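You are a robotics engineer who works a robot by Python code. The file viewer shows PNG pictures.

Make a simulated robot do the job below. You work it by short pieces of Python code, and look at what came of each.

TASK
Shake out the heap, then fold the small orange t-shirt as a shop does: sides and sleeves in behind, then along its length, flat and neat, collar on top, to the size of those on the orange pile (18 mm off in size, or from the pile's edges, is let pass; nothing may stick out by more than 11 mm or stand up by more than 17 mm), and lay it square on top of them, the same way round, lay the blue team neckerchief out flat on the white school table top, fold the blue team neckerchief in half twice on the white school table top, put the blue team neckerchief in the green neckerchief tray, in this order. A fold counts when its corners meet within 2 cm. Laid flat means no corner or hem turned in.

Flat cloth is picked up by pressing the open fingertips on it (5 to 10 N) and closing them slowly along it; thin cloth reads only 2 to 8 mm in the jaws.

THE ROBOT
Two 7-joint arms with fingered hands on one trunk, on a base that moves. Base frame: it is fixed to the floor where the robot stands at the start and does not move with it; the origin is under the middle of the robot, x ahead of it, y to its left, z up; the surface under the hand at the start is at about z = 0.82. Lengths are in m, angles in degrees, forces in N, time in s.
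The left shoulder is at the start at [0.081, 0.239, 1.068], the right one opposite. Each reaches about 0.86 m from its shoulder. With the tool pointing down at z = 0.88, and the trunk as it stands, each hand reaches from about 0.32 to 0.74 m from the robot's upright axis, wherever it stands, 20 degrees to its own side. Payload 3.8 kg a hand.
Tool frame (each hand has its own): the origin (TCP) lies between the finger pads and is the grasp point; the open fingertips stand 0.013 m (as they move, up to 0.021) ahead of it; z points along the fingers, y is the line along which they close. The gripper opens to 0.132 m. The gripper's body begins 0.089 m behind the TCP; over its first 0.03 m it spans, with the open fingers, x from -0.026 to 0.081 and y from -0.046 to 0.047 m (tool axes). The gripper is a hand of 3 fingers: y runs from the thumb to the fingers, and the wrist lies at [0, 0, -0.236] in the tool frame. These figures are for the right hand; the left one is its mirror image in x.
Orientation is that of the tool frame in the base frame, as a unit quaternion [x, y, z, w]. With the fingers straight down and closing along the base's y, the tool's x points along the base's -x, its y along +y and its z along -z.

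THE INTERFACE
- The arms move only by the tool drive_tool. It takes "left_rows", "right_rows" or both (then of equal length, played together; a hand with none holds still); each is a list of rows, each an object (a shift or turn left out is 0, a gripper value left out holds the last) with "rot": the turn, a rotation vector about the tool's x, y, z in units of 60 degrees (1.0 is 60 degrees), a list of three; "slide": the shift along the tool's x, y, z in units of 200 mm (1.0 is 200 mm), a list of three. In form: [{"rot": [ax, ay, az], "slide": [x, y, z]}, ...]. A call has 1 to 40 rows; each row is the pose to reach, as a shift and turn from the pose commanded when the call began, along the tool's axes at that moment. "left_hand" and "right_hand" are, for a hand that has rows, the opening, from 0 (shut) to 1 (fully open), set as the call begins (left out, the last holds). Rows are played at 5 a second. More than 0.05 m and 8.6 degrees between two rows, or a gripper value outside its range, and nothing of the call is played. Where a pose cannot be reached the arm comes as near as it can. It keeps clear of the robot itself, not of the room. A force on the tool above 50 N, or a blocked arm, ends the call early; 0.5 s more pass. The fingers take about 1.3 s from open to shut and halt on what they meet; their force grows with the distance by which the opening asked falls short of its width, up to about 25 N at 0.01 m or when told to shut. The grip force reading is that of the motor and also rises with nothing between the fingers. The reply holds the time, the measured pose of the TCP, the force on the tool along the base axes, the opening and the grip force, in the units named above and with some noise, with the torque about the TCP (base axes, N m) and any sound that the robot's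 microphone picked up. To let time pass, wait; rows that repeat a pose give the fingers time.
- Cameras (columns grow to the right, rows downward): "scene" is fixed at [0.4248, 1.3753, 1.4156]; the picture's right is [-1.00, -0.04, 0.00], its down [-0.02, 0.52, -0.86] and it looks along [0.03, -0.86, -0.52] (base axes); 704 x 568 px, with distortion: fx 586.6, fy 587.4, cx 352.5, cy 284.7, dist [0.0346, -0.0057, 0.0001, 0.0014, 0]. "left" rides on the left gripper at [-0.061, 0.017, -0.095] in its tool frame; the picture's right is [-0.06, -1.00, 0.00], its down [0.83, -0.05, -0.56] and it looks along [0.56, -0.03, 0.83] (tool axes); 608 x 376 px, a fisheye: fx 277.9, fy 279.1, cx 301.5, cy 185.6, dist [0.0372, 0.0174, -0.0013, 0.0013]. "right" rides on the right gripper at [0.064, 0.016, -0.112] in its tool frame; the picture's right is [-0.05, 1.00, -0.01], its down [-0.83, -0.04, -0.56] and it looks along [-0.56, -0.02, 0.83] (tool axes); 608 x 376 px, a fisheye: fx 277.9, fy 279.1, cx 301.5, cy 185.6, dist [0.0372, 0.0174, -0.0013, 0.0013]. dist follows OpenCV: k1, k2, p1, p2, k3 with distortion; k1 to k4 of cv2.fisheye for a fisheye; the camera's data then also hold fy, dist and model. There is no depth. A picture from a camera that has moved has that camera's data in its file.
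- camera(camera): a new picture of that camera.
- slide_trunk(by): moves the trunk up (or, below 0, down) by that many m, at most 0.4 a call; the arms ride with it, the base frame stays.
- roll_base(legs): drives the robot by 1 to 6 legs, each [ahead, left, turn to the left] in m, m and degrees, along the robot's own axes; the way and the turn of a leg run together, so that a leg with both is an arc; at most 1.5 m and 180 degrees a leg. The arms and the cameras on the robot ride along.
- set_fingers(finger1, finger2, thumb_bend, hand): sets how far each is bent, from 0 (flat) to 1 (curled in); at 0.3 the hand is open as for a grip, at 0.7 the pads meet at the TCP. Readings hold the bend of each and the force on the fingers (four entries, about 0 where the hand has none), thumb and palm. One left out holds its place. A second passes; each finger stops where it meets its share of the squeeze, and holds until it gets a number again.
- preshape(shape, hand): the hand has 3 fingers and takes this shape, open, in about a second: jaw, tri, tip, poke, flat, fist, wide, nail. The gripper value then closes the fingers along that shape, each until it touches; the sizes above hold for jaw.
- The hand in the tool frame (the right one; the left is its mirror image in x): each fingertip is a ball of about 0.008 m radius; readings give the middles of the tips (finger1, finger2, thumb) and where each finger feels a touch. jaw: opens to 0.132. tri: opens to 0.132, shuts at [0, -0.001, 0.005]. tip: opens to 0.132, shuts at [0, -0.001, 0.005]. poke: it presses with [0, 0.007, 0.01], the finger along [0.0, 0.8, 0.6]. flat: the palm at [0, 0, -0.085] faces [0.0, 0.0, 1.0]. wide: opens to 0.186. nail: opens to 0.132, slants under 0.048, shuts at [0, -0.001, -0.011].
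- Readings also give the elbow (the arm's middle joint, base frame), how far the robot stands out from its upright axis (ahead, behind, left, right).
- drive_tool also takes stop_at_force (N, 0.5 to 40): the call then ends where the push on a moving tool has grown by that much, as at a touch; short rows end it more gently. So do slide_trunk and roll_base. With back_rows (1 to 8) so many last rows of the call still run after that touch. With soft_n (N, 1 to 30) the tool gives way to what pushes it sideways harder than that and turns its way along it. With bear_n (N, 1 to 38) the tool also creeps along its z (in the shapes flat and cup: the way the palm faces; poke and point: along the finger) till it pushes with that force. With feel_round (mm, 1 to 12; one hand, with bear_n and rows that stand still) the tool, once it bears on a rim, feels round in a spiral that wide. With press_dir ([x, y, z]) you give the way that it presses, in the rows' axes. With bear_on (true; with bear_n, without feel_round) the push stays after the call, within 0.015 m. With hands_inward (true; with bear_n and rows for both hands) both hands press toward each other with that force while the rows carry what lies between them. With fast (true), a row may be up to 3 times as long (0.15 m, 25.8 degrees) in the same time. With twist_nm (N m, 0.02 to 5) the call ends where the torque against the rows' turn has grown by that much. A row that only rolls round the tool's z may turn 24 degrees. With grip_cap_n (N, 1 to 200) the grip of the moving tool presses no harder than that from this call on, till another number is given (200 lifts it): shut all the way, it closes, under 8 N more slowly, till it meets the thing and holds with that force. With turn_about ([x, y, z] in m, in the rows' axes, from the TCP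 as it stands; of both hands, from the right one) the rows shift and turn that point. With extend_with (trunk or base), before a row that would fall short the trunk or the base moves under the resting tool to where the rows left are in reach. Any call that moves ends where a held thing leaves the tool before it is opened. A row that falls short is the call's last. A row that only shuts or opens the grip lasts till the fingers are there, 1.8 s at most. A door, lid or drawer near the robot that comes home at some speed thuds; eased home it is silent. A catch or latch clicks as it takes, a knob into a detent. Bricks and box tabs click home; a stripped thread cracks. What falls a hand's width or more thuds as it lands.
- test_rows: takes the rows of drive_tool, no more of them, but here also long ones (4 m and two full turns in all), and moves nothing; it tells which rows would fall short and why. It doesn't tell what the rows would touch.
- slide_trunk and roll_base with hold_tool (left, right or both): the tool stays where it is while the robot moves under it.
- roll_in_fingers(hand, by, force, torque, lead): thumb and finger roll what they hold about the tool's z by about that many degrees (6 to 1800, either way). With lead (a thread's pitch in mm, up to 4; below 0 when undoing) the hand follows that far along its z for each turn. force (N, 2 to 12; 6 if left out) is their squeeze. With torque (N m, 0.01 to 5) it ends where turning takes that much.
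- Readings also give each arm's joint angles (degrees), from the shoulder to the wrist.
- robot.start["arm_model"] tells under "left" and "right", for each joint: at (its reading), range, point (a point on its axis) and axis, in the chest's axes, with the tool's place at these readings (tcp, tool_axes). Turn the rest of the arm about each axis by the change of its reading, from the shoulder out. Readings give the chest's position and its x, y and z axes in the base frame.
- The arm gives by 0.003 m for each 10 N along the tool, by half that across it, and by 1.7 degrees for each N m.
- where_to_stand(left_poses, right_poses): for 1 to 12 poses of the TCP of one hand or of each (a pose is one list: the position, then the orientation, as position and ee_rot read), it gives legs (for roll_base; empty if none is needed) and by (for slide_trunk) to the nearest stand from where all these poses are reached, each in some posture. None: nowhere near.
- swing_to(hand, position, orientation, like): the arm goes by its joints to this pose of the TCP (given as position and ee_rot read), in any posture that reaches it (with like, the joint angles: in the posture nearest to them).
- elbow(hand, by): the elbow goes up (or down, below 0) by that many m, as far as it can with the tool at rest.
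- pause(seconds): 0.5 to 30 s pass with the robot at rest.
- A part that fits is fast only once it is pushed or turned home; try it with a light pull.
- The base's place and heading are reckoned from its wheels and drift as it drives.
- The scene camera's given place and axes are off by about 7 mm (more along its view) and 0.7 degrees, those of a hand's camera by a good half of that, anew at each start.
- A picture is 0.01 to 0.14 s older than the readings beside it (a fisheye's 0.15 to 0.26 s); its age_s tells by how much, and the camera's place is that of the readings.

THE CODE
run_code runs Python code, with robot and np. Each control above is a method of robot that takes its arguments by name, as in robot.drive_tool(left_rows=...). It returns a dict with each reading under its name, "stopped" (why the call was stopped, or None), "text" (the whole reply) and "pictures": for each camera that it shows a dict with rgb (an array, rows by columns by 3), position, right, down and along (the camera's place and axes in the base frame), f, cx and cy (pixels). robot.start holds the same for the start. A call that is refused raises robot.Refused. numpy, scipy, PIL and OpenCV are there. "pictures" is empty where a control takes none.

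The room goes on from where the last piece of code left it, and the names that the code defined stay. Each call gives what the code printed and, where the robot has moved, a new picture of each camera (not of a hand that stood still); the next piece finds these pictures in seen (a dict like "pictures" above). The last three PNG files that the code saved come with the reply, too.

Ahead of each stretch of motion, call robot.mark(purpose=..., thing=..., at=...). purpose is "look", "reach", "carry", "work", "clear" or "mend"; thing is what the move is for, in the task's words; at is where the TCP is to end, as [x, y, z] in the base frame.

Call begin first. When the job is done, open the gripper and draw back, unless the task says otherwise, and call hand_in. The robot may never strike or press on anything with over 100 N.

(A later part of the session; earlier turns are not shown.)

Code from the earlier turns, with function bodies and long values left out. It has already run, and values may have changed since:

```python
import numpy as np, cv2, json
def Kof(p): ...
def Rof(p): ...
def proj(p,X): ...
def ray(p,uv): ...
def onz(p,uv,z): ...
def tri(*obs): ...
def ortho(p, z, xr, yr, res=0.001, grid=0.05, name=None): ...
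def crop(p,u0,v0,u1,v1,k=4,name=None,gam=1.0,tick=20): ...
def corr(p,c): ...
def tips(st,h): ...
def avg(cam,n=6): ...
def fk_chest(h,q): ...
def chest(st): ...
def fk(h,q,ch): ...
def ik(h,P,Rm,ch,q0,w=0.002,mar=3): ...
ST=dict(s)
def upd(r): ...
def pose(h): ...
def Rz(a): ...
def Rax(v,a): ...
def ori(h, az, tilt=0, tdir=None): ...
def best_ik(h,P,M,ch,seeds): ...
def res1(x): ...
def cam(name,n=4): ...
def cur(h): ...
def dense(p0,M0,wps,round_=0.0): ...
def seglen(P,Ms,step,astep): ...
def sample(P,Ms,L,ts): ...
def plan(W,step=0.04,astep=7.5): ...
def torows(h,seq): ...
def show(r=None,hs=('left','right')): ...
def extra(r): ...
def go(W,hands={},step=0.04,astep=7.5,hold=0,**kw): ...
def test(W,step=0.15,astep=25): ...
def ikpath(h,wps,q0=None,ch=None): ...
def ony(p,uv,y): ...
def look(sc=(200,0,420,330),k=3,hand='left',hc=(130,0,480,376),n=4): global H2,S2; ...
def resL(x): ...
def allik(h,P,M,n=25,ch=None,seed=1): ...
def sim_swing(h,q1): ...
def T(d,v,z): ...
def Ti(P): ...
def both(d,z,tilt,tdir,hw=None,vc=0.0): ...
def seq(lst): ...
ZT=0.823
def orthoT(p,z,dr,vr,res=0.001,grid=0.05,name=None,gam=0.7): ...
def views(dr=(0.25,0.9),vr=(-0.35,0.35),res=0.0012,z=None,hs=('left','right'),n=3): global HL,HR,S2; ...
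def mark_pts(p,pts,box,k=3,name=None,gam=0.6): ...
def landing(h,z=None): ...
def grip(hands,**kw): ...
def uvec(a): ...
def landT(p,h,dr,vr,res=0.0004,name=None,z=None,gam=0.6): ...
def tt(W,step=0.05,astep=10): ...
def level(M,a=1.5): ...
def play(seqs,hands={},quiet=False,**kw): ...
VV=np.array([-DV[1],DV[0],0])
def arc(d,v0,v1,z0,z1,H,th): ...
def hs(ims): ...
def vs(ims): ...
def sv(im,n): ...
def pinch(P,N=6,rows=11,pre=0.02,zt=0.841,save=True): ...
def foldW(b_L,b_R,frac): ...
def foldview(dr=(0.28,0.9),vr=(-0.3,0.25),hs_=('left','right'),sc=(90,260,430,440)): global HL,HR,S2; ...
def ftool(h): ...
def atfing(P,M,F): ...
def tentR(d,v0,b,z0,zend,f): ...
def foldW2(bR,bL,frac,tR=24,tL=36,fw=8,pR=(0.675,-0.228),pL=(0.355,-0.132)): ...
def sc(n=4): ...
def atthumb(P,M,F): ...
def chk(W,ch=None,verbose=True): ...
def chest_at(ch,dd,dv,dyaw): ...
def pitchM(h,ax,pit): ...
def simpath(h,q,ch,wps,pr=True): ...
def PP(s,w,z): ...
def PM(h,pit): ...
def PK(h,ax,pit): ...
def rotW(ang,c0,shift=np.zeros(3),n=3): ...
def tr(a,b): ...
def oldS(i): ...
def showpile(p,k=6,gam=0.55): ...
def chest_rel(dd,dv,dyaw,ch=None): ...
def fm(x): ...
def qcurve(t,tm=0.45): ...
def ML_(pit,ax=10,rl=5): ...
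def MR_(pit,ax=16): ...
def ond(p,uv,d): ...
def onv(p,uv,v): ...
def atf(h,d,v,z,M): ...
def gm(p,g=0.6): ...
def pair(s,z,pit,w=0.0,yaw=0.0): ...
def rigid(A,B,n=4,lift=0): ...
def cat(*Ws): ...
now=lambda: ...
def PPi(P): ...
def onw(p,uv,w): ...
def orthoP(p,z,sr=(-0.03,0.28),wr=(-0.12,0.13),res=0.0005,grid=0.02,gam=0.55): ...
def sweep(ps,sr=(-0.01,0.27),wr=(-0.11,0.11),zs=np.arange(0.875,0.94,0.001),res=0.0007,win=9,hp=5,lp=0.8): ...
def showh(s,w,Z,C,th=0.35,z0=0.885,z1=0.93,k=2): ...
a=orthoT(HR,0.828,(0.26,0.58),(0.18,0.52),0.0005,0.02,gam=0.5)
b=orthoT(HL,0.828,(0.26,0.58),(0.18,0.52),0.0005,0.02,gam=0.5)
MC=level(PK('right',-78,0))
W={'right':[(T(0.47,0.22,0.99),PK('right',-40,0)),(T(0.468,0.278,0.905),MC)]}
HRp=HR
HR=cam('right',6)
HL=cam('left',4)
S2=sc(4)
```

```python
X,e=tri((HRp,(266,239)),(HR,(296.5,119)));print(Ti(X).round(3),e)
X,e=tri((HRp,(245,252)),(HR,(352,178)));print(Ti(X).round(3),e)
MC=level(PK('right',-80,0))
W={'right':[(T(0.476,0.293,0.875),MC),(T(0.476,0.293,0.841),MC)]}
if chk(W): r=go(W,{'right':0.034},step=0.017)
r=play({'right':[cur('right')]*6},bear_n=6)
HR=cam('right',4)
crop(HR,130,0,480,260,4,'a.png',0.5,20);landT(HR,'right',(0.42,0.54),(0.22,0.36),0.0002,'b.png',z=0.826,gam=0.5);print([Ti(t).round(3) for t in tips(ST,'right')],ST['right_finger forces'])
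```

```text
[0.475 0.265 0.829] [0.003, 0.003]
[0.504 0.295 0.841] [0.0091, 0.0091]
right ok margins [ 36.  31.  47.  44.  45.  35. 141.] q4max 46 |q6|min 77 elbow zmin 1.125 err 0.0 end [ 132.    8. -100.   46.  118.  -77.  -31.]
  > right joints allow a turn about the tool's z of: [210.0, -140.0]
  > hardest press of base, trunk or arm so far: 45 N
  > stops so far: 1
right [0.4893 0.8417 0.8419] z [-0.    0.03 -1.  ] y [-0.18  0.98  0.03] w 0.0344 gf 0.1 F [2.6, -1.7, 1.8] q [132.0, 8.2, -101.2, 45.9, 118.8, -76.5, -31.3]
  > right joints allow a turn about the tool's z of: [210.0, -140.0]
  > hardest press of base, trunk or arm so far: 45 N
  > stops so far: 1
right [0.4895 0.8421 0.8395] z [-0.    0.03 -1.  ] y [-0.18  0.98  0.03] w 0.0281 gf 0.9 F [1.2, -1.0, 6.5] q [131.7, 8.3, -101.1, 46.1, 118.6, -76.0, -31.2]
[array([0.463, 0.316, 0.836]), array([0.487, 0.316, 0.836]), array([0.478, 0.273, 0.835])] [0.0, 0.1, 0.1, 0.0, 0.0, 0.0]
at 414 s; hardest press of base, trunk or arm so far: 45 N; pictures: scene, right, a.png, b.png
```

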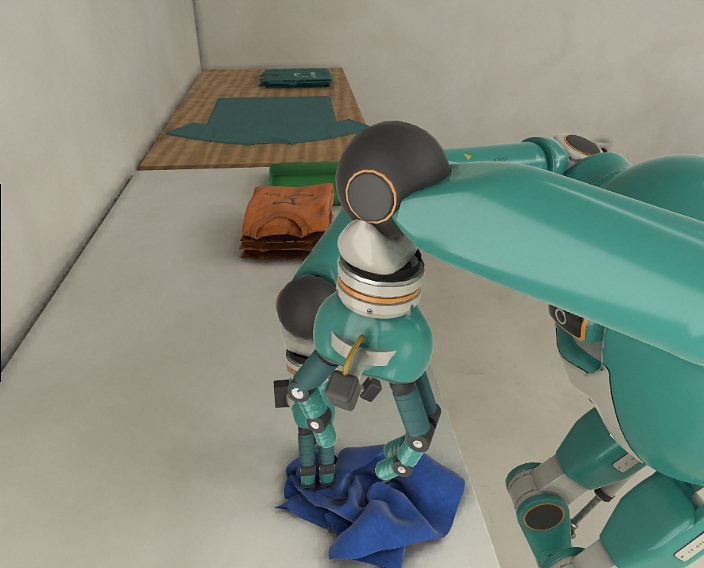

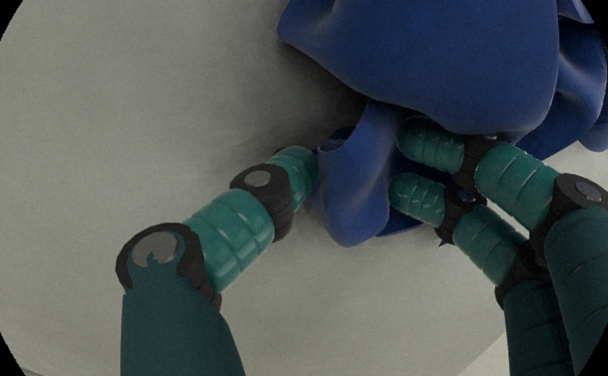

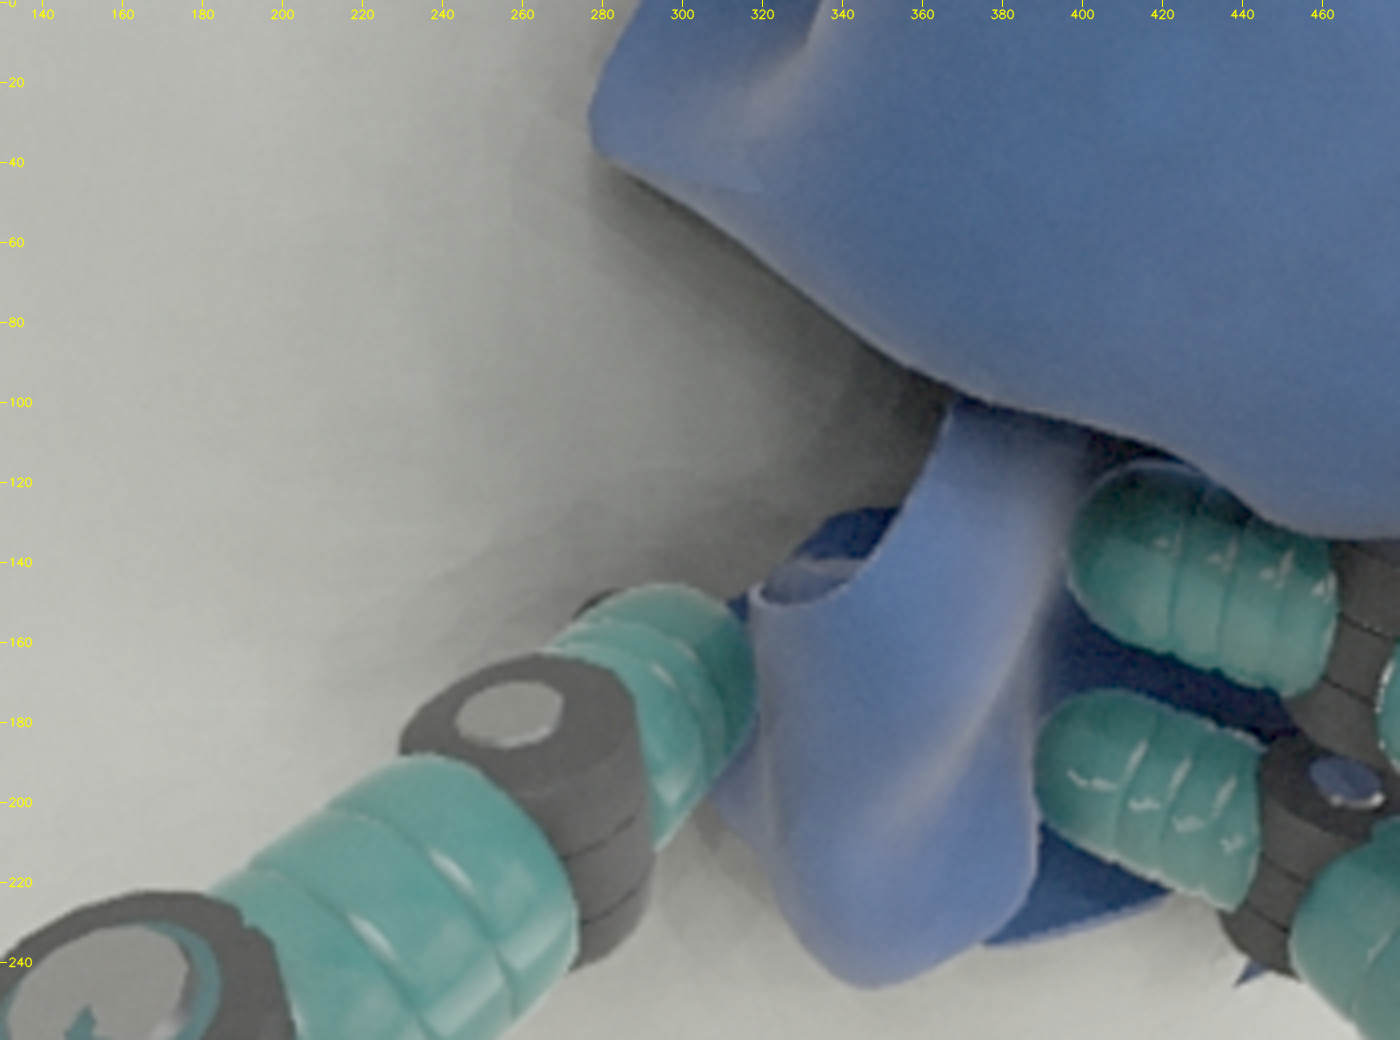

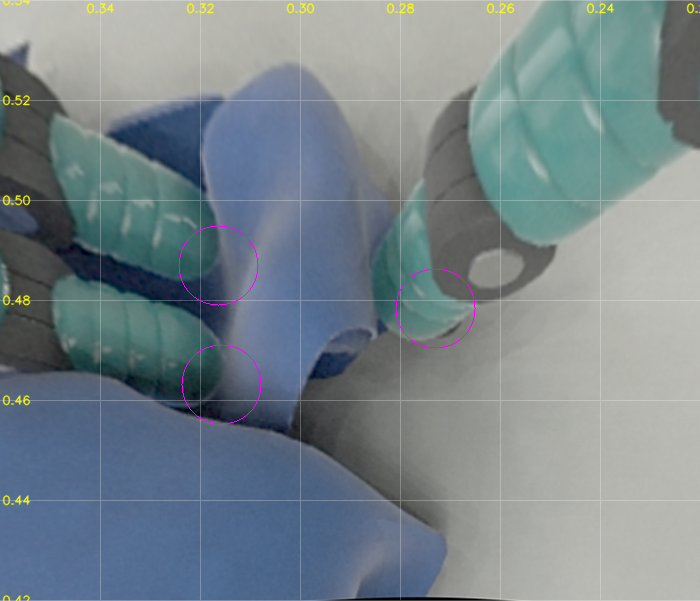

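```python
p,M=pose('right')
r=play({'right':[(p+[0,0,0.003],M)]*9},{'right':0},grip_cap_n=7)
Ha=cam('right',2)
robot.mark(purpose='work',thing='blue team neckerchief',at=[float(x) for x in T(0.50,0.20,0.93)])
W={'right':[(p+[0,0,0.03],M),(T(0.49,0.23,0.92),PK('right',-70,0))]}
if chk(W): r=go(W,step=0.015,grip_cap_n=20)
HR=cam('right',4);HL=cam('left',4);S2=sc(4)
sv(vs([crop(Ha,130,0,480,260,3,None,0.5,20),crop(HR,130,0,608,300,2,None,0.5,20)]),'a.png');crop(HL,225,80,445,275,5,'b.png',0.5,10)
```

```text
> right joints allow a turn about the tool's z of: [210.0, -140.0]
  > hardest press of base, trunk or arm so far: 45 N
  > stops so far: 1
right [0.489  0.8408 0.8409] z [-0.    0.02 -1.  ] y [-0.18  0.98  0.02] w 0.0107 gf 6.7 F [1.5, -1.8, 1.0] q [131.9, 8.4, -101.1, 46.4, 118.4, -76.4, -31.0]
right ok margins [ 32.  34.  47.  45.  44.  32. 130.] q4max 56 |q6|min 79 elbow zmin 1.146 err 0.0 end [138.  21. -99.  56. 119. -83. -42.]
  > right joints allow a turn about the tool's z of: [230.0, -130.0]
  > hardest press of base, trunk or arm so far: 45 N
  > stops so far: 1
right [0.5122 0.7803 0.919 ] z [-0.  0. -1.] y [-0.34  0.94  0.  ] w 0.0055 gf 19.9 F [2.2, -1.2, -0.7] q [137.3, 21.0, -98.4, 56.3, 119.2, -82.6, -42.1]
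at 418 s; hardest press of base, trunk or arm so far: 45 N; pictures: scene, right, a.png, b.png
```

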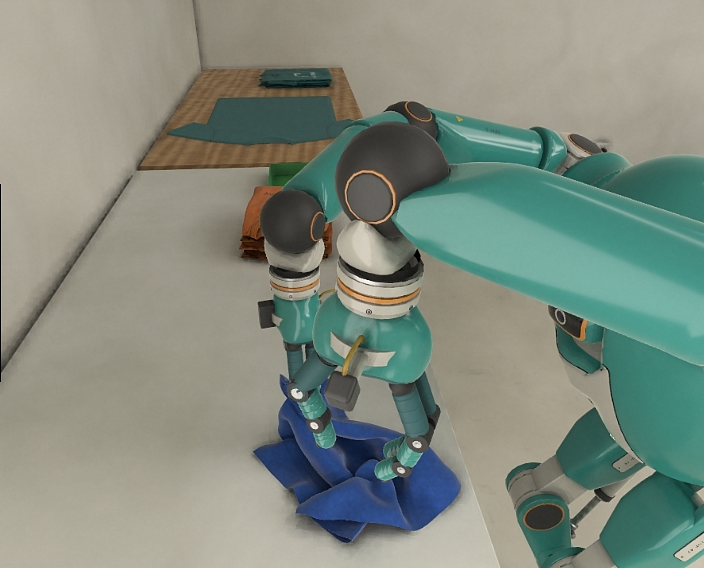

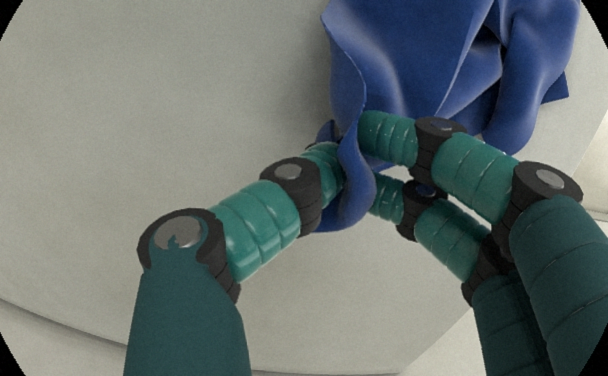

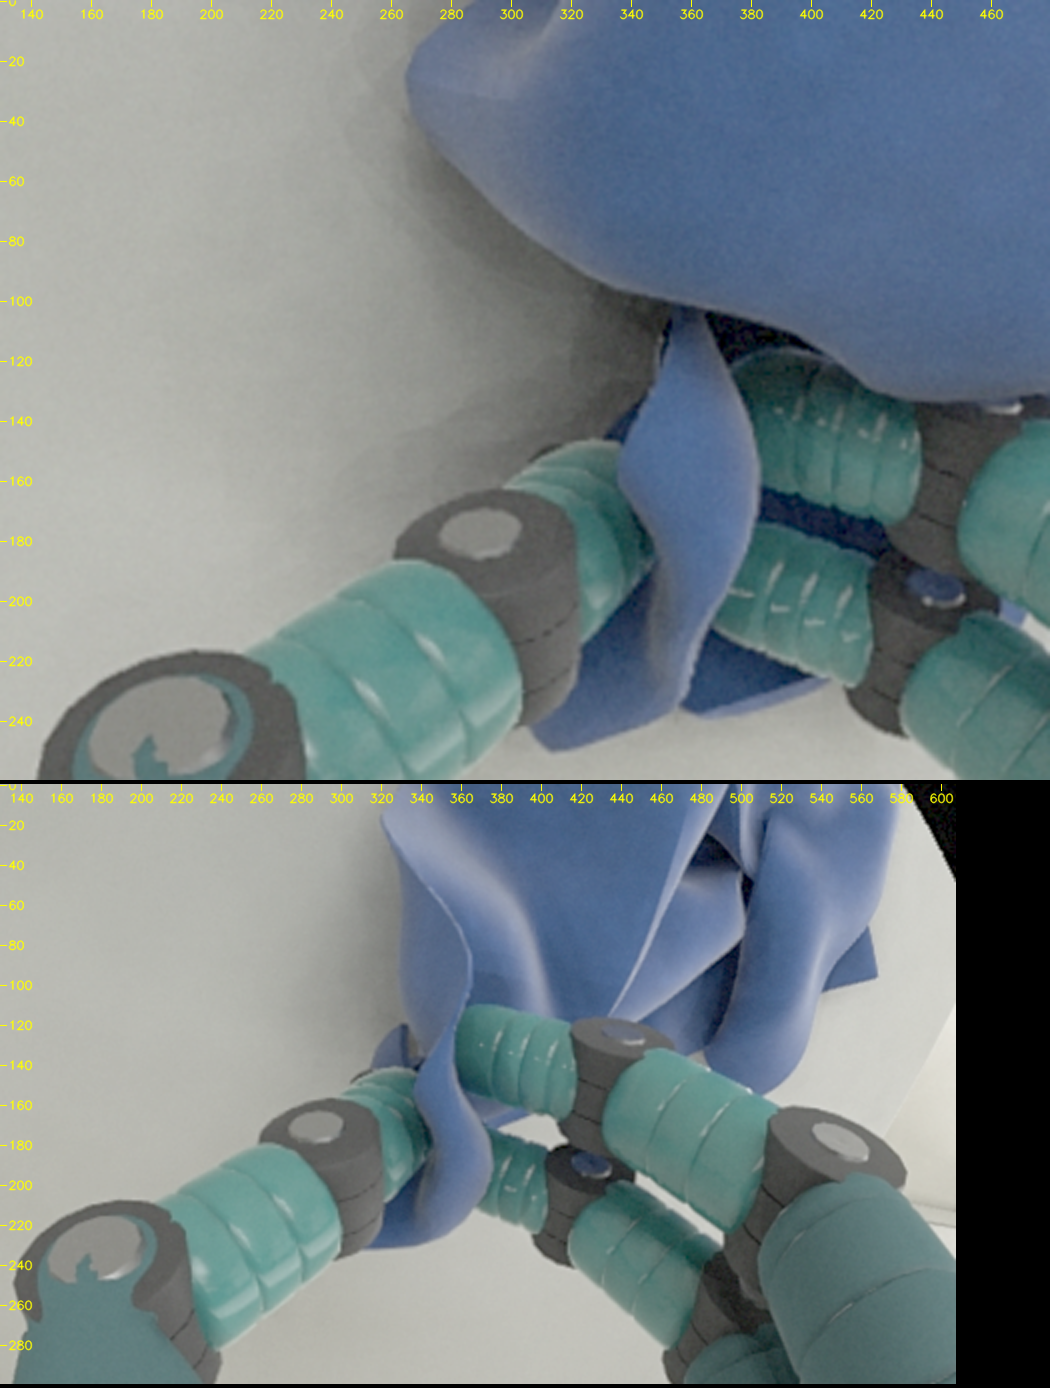

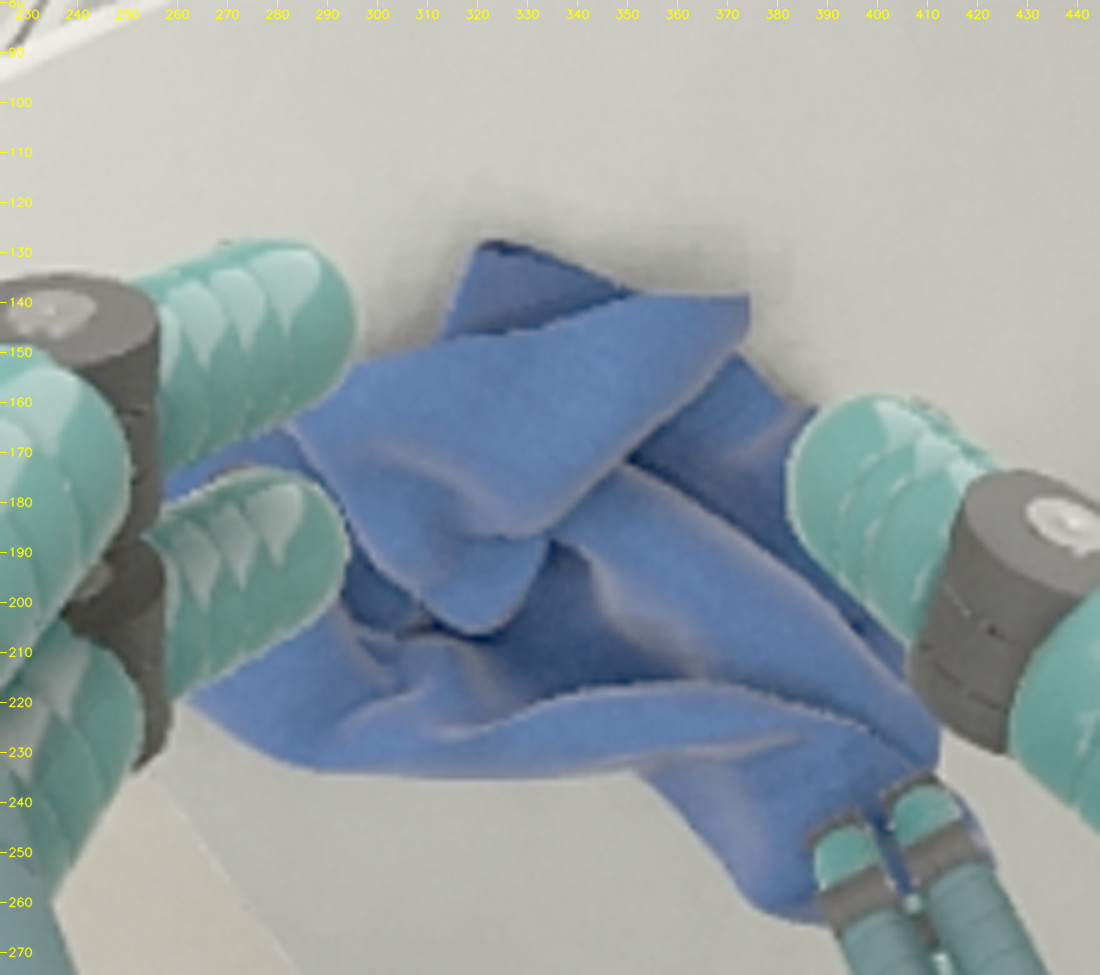

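```python
W={'right':[(T(0.51,0.16,1.05),ori('right',20,20,10)),(T(0.52,0.10,1.22),ori('right',17,50,12)),(T(0.53,0.08,1.36),ori('right',15,70,15))]}
robot.mark(purpose='work',thing='blue team neckerchief',at=[float(x) for x in T(0.53,0.08,1.36)])
if chk(W): r=go(W,step=0.035)
HR=cam('right',4);HL=cam('left',4);S2=sc(4)
crop(S2,150,0,500,480,3,'a.png',0.6,20);crop(HL,250,100,608,376,3,'b.png',0.5,20)
```

```text
right ok margins [  3.  50.  47.  49.  47.  35. 133.] q4max 95 |q6|min 74 elbow zmin 1.209 err 0.0 end [167.  60. -89.  91.  76. -74. -26.]
  > right joints allow a turn about the tool's z of: [230.0, -140.0]
  > hardest press of base, trunk or arm so far: 45 N
  > stops so far: 1
right [0.568  0.6369 1.3604] z [ 0.91  0.24 -0.34] y [-0.25  0.97 -0.01] w 0.005 gf 20.2 F [0.0, -4.2, -2.7] q [154.5, 57.8, -69.7, 91.1, 67.2, -84.8, -29.1]
at 422 s; hardest press of base, trunk or arm so far: 45 N; pictures: scene, right, a.png, b.png
```

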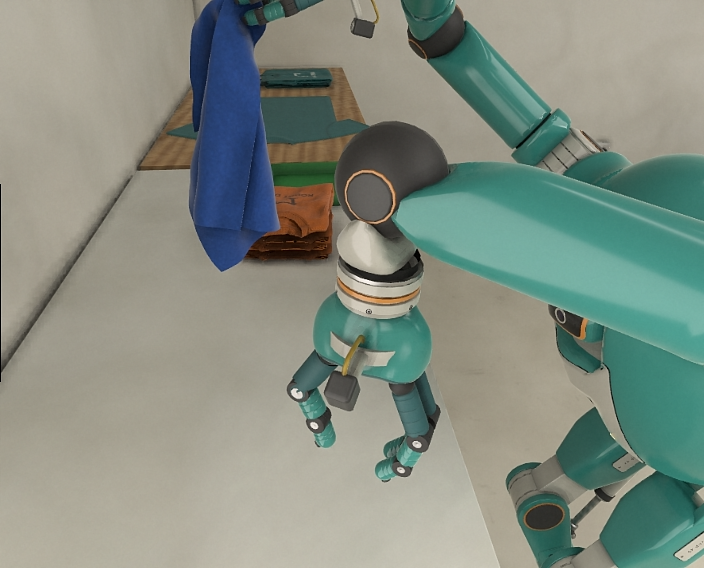

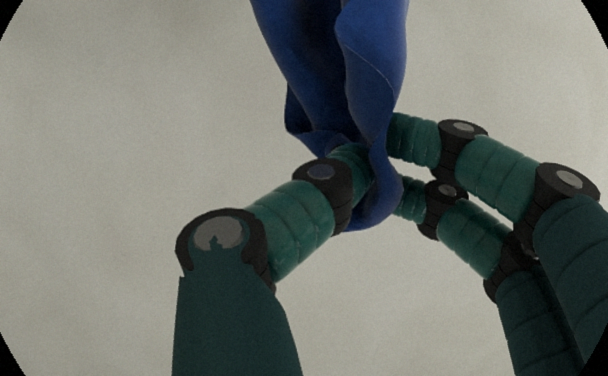

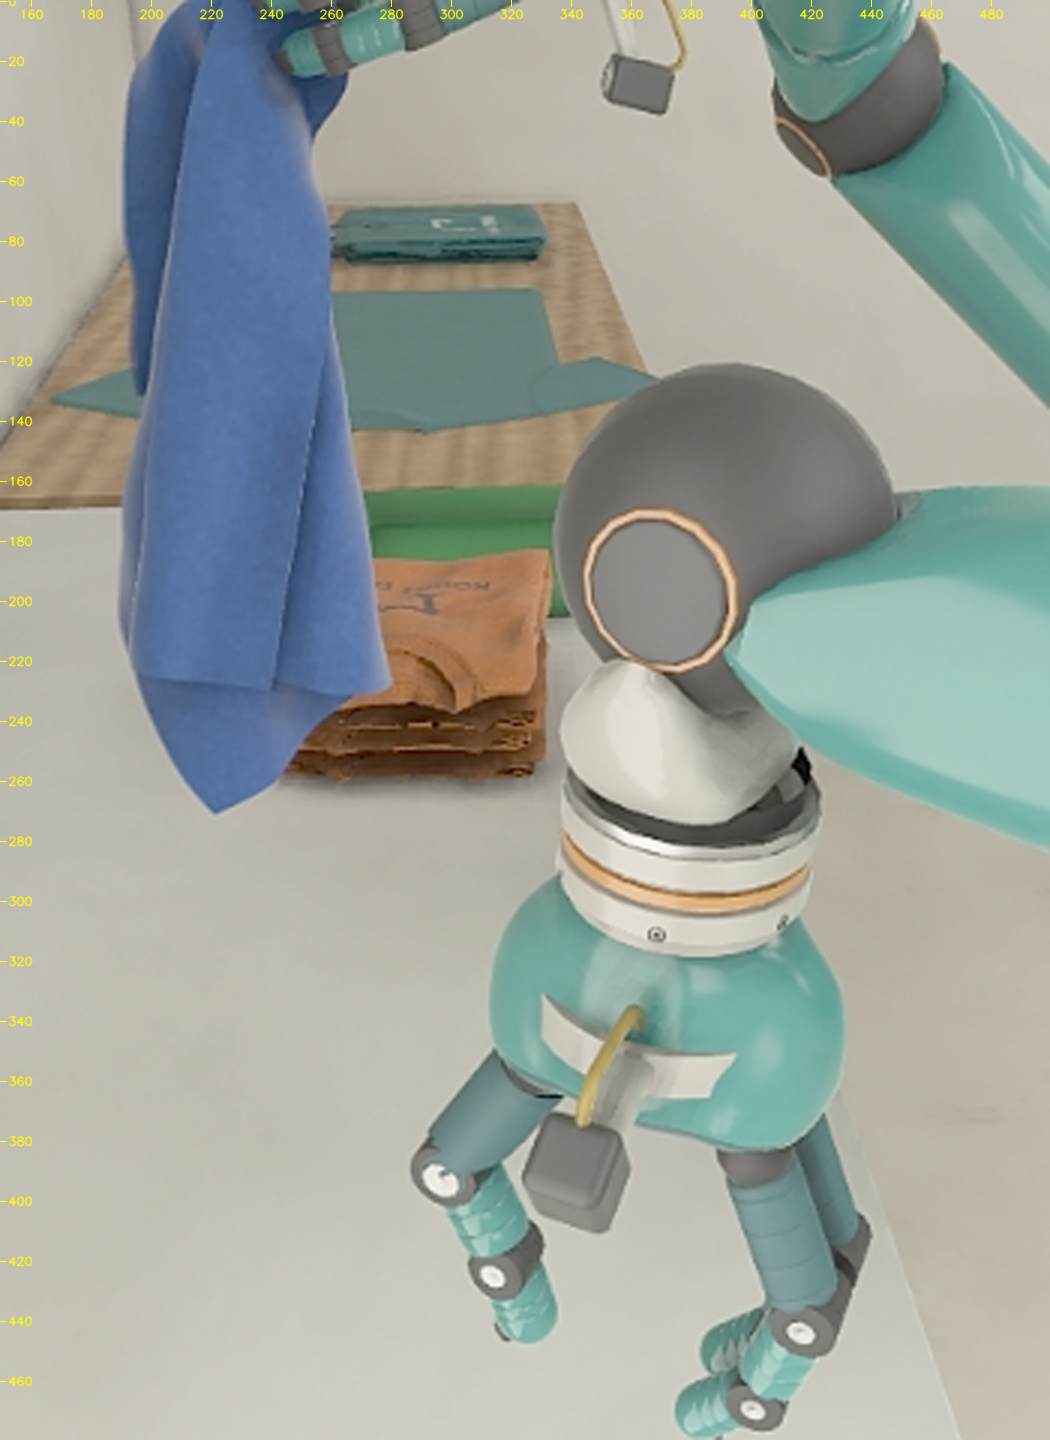

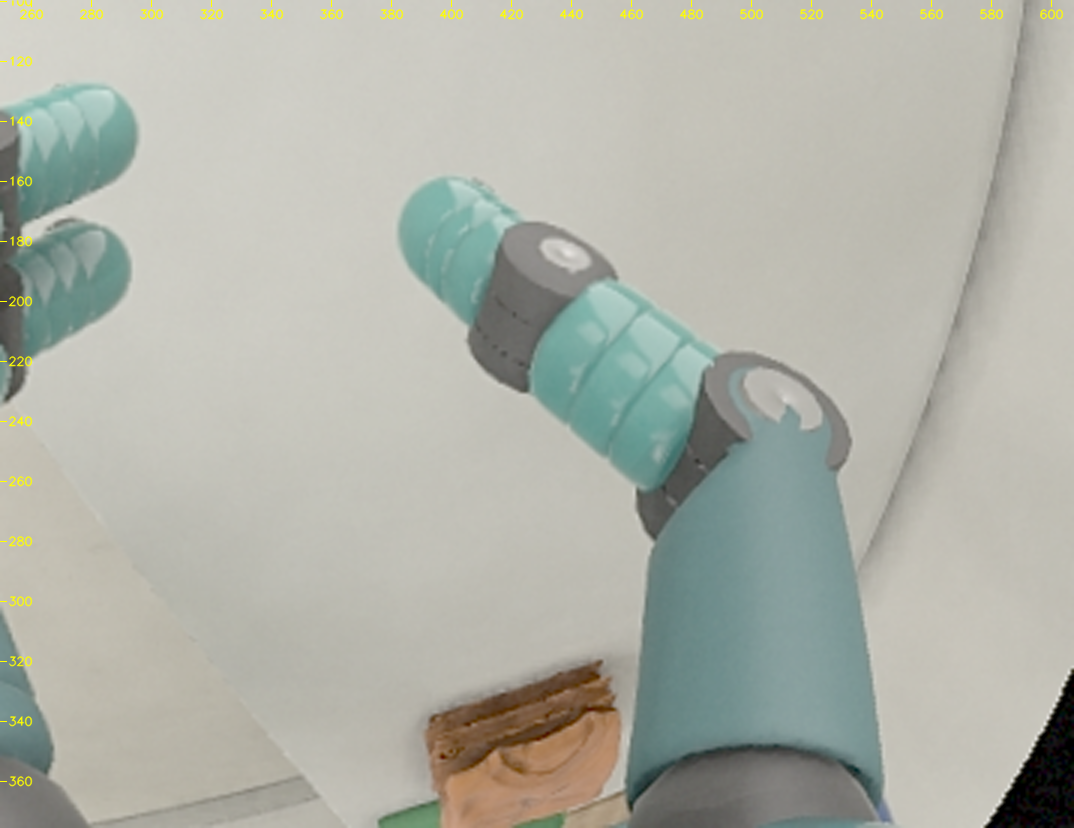

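```python
for v in (0.04,0.08,0.12): print([onv(S2,uv,v).round(3) for uv in [(221,271),(240,229),(279,228),(196,130)]])
ML1=ori('left',277,90,277)
W={'left':[(T(0.50,0.36,1.05),ori('left',270,40,275)),(T(0.56,0.24,1.03),ML1)],'right':[(T(0.535,0.08,1.385),ori('right',35,72,35)),(T(0.54,0.07,1.41),ori('right',55,75,55))]}
chk(W)
```

```text
[array([0.607, 0.04 , 0.992]), array([0.572, 0.04 , 1.06 ]), array([0.515, 0.04 , 1.06 ]), array([0.615, 0.04 , 1.206])]
[array([0.6  , 0.08 , 1.014]), array([0.567, 0.08 , 1.079]), array([0.513, 0.08 , 1.078]), array([0.608, 0.08 , 1.217])]
[array([0.594, 0.12 , 1.035]), array([0.562, 0.12 , 1.097]), array([0.511, 0.12 , 1.096]), array([0.601, 0.12 , 1.228])]
left ok margins [ 23.  61.  44.  57. 106.  22. 161.] q4max 87 |q6|min 68 elbow zmin 1.077 err 0.0 end [104.  64. -81.  65.  10.  68. -11.]
right ok margins [17. 81. 79. 53. 64. 34. 91.] q4max 91 |q6|min 62 elbow zmin 1.246 err 0.0 end [140.  65. -51.  75. 100. -63. -81.]
at 424 s; hardest press of base, trunk or arm so far: 45 N; pictures: scene
```

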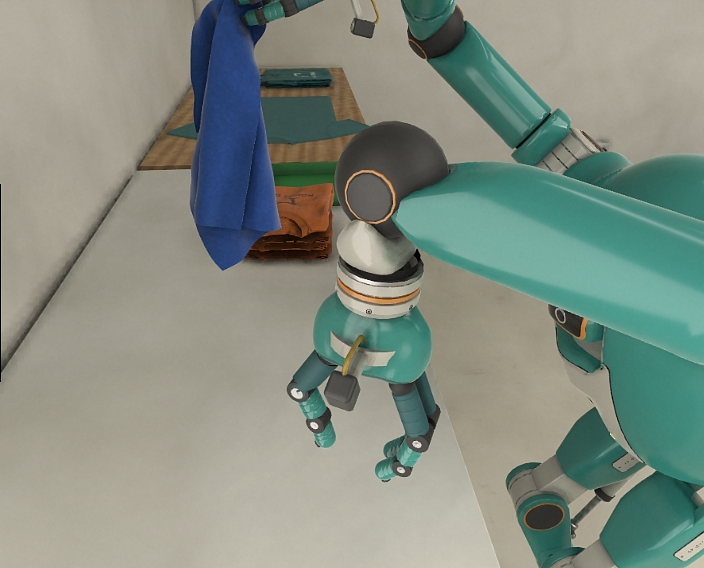

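```python
W={'left':[(T(0.50,0.37,1.05),ori('left',270,40,275)),(T(0.56,0.25,1.02),ML1)],'right':[(T(0.53,0.06,1.36),ori('right',45,72,45)),(T(0.53,0.04,1.36),ori('right',75,72,75))]}
robot.mark(purpose='reach',thing='blue team neckerchief',at=[float(x) for x in T(0.56,0.10,1.02)])
if chk(W): r=go(W,{'left':0.07},step=0.03,astep=6)
upd(robot.pause(seconds=1.0))
HR=cam('right',3);HL=cam('left',4);S2=sc(4)
crop(S2,150,0,450,380,3,'a.png',0.6,20);crop(HL,100,0,508,376,3,'b.png',0.5,20)
```

```text
left ok margins [ 23.  61.  44.  57. 106.  22. 160.] q4max 87 |q6|min 70 elbow zmin 1.073 err 0.0 end [103.  64. -82.  63.  11.  70. -12.]
right ok margins [18. 75. 80. 50. 42. 36. 63.] q4max 94 |q6|min 61 elbow zmin 1.207 err 0.0 end [ 130.   66.  -42.   67.  122.  -72. -109.]
  > left joints allow a turn about the tool's z of: [190.0, -200.0]
  > right joints allow a turn about the tool's z of: [300.0, -60.0]
  > hardest press of base, trunk or arm so far: 45 N
  > stops so far: 1
left [0.5785 0.8073 1.0192] z [ 0.13 -0.99  0.  ] y [-0.99 -0.13  0.  ] w 0.0695 gf 0.2 F [0.1, -0.1, -0.2] q [102.5, 64.3, -80.7, 63.8, 10.4, 69.4, -11.4]
right [0.5749 0.596  1.3592] z [ 0.24  0.92 -0.3 ] y [-0.97  0.26  0.  ] w 0.0048 gf 20.1 F [0.1, -1.8, -2.4] q [129.8, 66.2, -42.8, 67.0, 122.9, -71.3, -110.1]
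at 430 s; hardest press of base, trunk or arm so far: 45 N; pictures: scene, right, left, a.png, b.png
```

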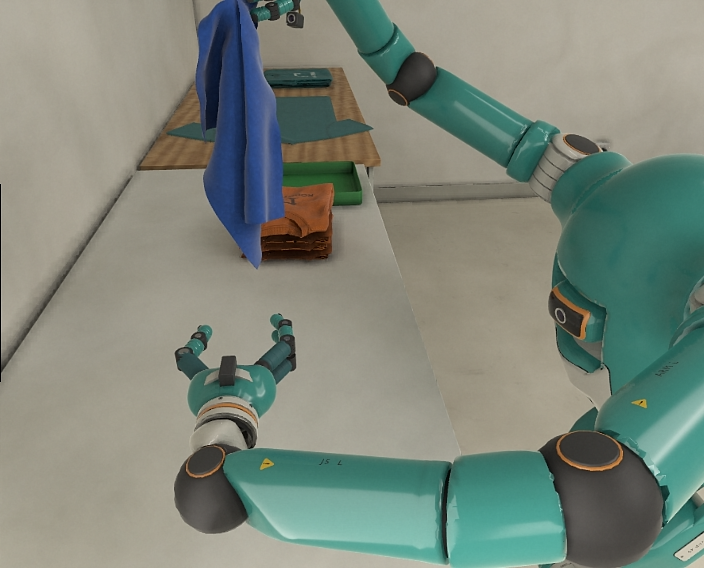

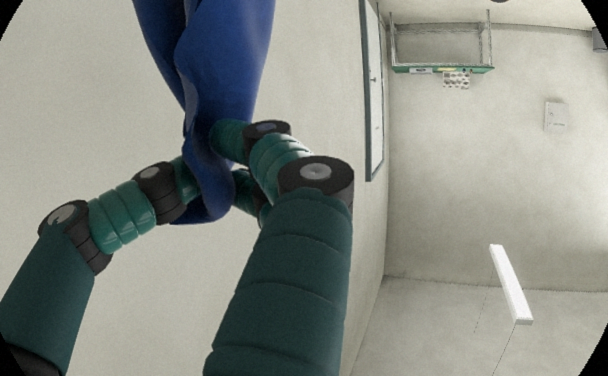

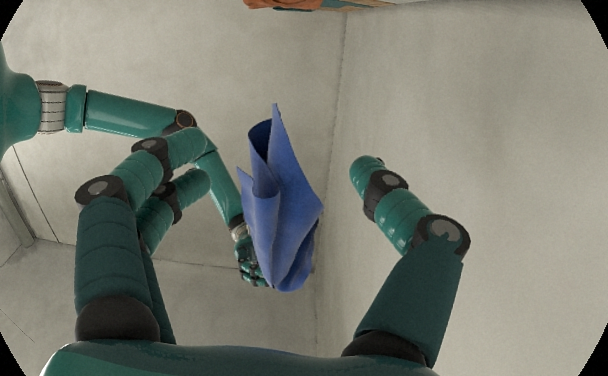

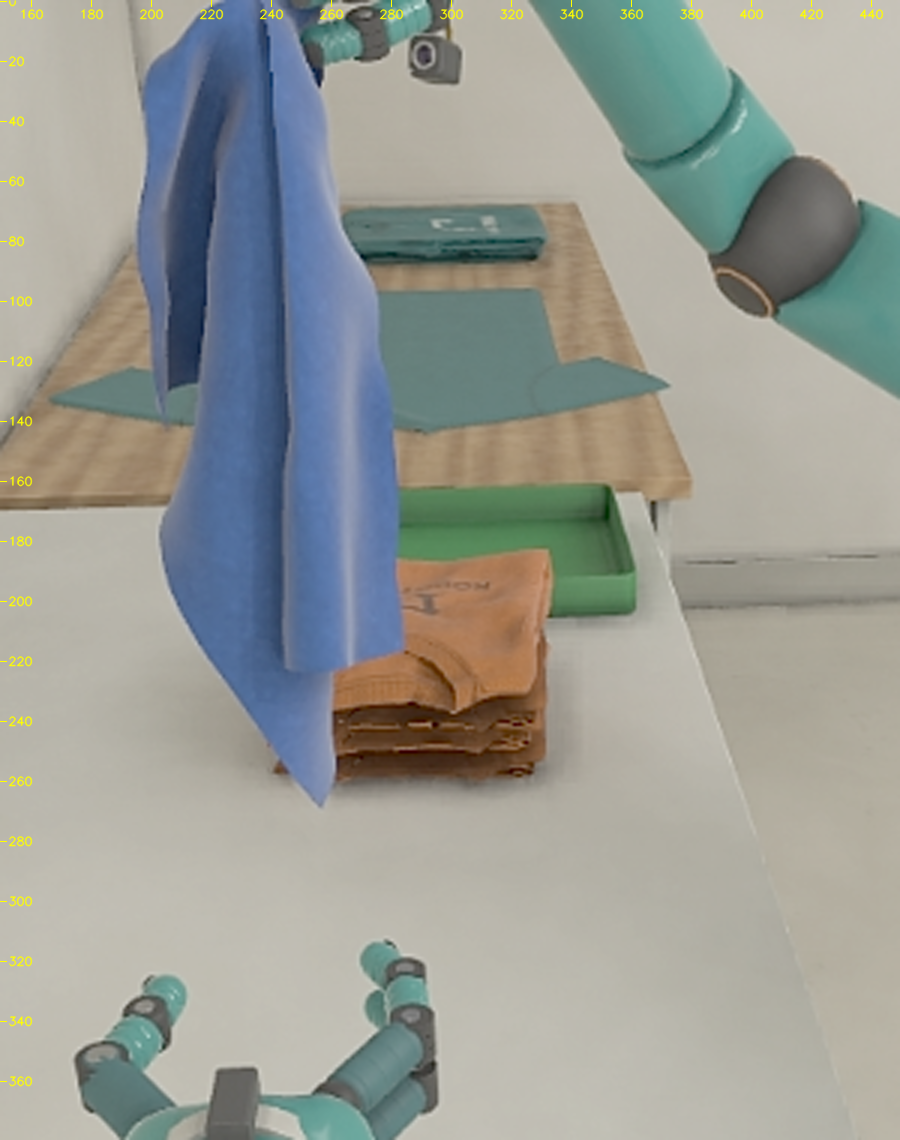

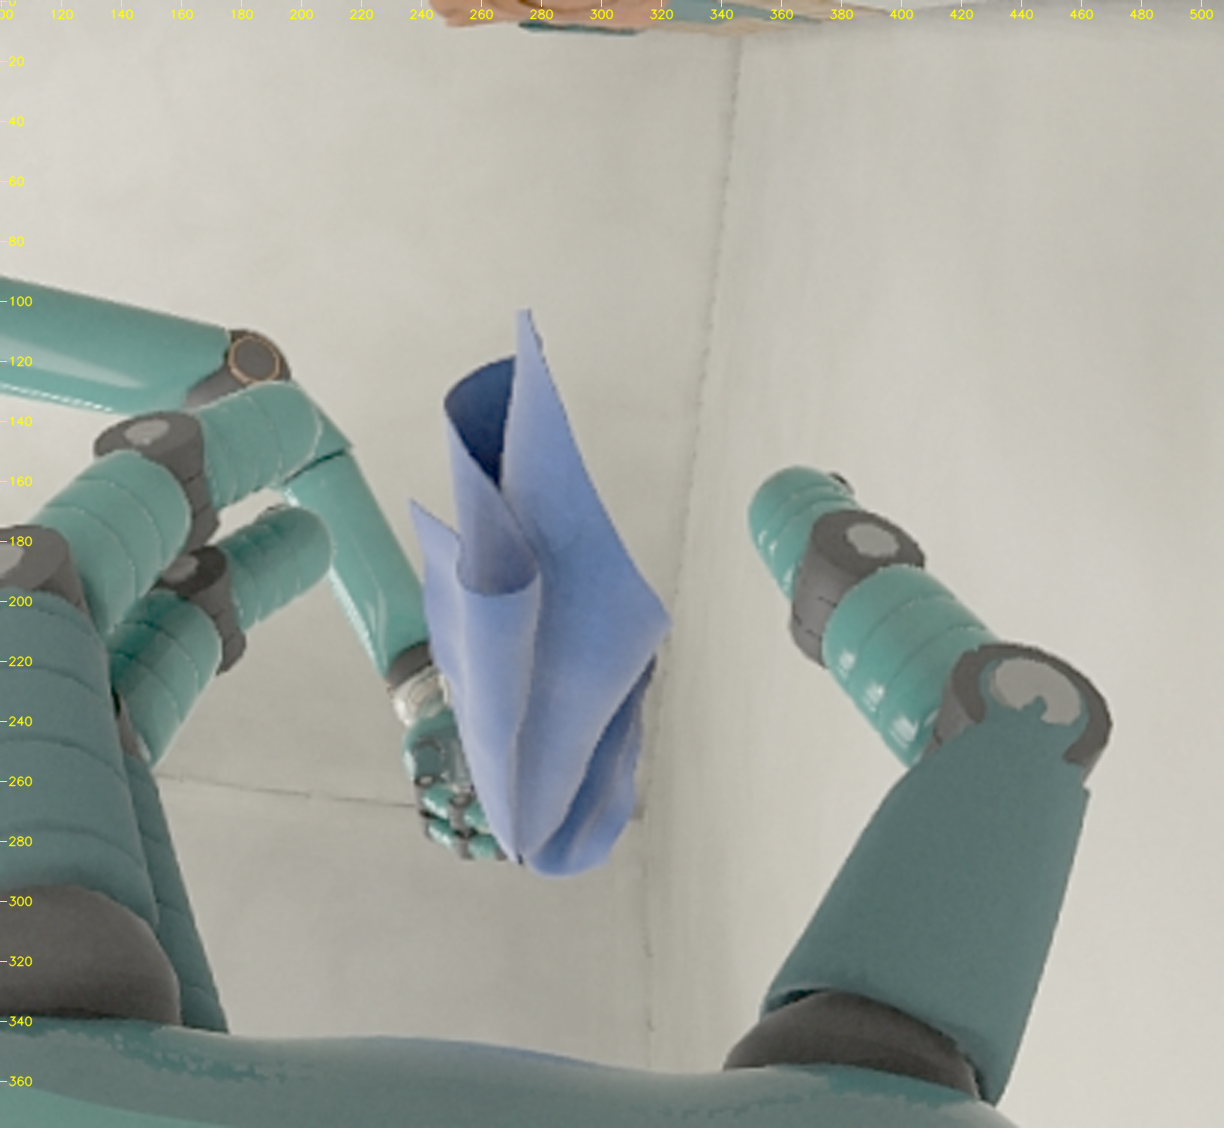

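```python
for n,obs in [('P',[(S2,(257,268)),(HL,(274.5,103))]),('Q',[(S2,(283.5,215)),(HL,(237,167))]),('bulge',[(S2,(203,180)),(HL,(323,208))]),('roll',[(S2,(245,222)),(HL,(279,195))])]:
    X,e=tri(*obs);print(n,Ti(X).round(3),e)
for h in ('left','right'): print(h,[np.round(proj(S2,np.array(t)),1) for t in tips(ST,h)],Ti(pose(h)[0]).round(3))
```

```text
P [0.547 0.105 1.029] [0.0005, 0.0005]
Q [0.505 0.099 1.105] [0.0003, 0.0003]
bulge [0.605 0.098 1.158] [0.0004, 0.0004]
roll [0.554 0.136 1.114] [0.0009, 0.0009]
left [array([[277.4, 336.8]]), array([[276.5, 320.4]]), array([[203.1, 333. ]])] [0.56  0.249 1.02 ]
right [array([[256.2,  13.2]]), array([[251.2,  -8.3]]), array([[243.4,   1.6]])] [0.531 0.039 1.359]
at 430 s; hardest press of base, trunk or arm so far: 45 N; pictures: none, as the robot has not moved
```

```python
W={'left':[(T(0.551,0.16,1.04),ML1),(T(0.550,0.104,1.047),ML1)]}
if chk(W): r=go(W,{'left':0.05},step=0.025)
HLp=HL;HL=cam('left',4);S2=sc(3)
crop(S2,200,200,320,320,7,'a.png',0.6,10);crop(HL,140,40,460,300,3,'b.png',0.5,20)
```

```text
left ok margins [ 61.  78.  66.  66. 153.  51. 161.] q4max 73 |q6|min 50 elbow zmin 1.076 err 0.0 end [109.  55. -81.  73.  11.  50. -10.]
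  > left joints allow a turn about the tool's z of: [200.0, -210.0]
  > hardest press of base, trunk or arm so far: 45 N
  > stops so far: 1
left [0.5853 0.6629 1.0475] z [ 0.12 -0.99 -0.  ] y [-0.99 -0.12  0.  ] w 0.0504 gf 0.0 F [0.0, 0.2, -0.4] q [109.9, 55.0, -82.3, 72.8, 12.3, 50.3, -10.3]
at 432 s; hardest press of base, trunk or arm so far: 45 N; pictures: scene, left, a.png, b.png
```

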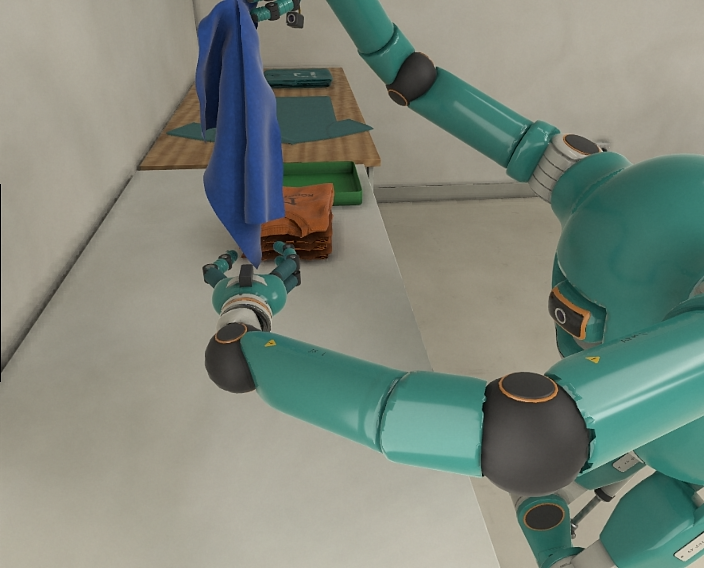

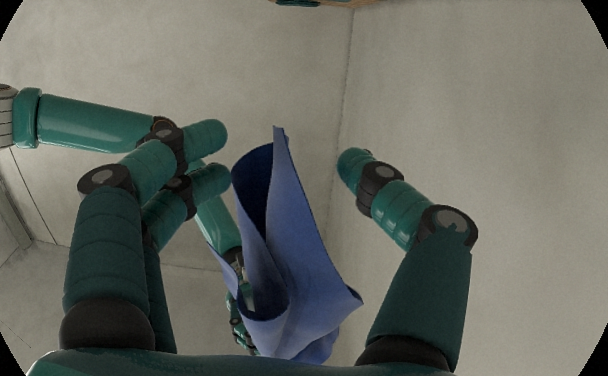

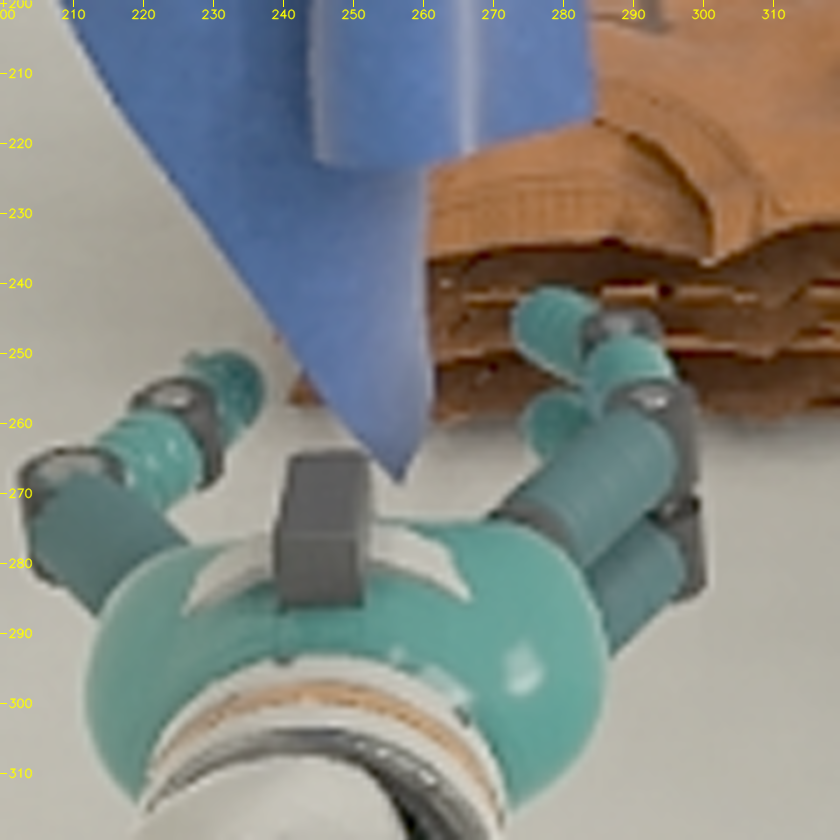

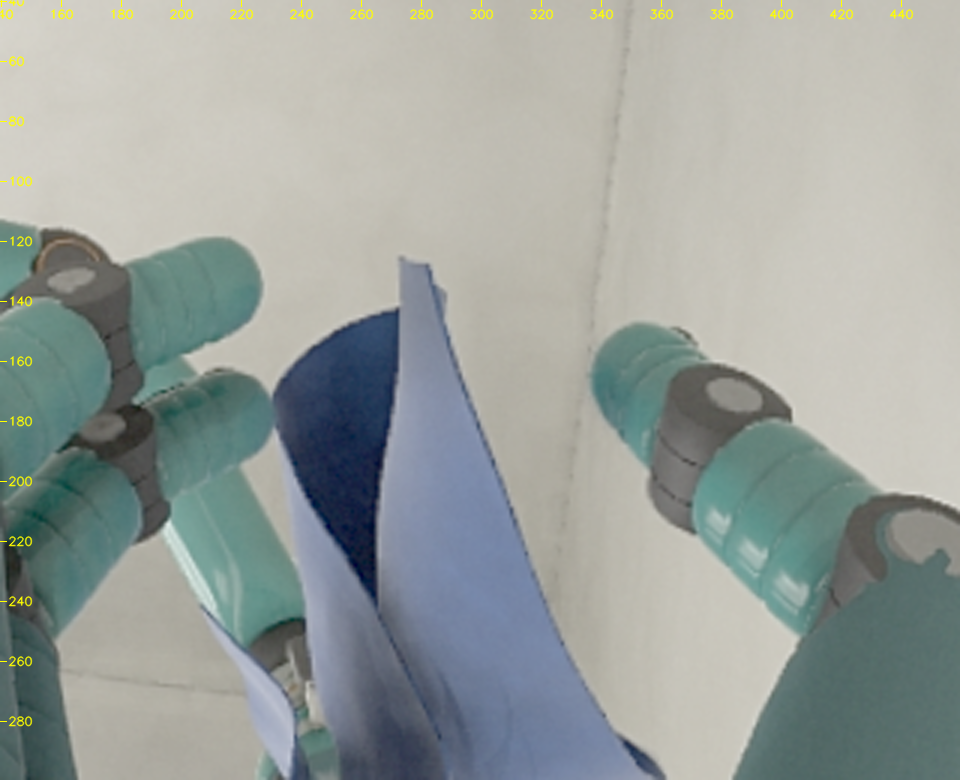

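```python
X,e=tri((HLp,(274.5,103)),(HL,(275,126)),(S2,(257,268)));print(Ti(X).round(3),e)
p,M=pose('left')
r=play({'left':[(p-0.003*VV,M)]*6},{'left':0},grip_cap_n=20)
HL=cam('left',4);S2=sc(3)
crop(S2,200,200,320,320,7,'a.png',0.6,10);crop(HL,140,40,460,300,3,'b.png',0.5,20)
```

```text
[0.547 0.104 1.029] [0.0007, 0.0004, 0.0005]
  > left joints allow a turn about the tool's z of: [200.0, -210.0]
  > hardest press of base, trunk or arm so far: 45 N
  > stops so far: 1
left [0.5853 0.66   1.0474] z [ 0.12 -0.99 -0.  ] y [-0.99 -0.12  0.  ] w 0.0113 gf 0.1 F [-0.2, 0.3, -0.4] q [110.0, 54.7, -82.3, 72.8, 12.3, 50.0, -10.2]
at 434 s; hardest press of base, trunk or arm so far: 45 N; pictures: scene, left, a.png, b.png
```

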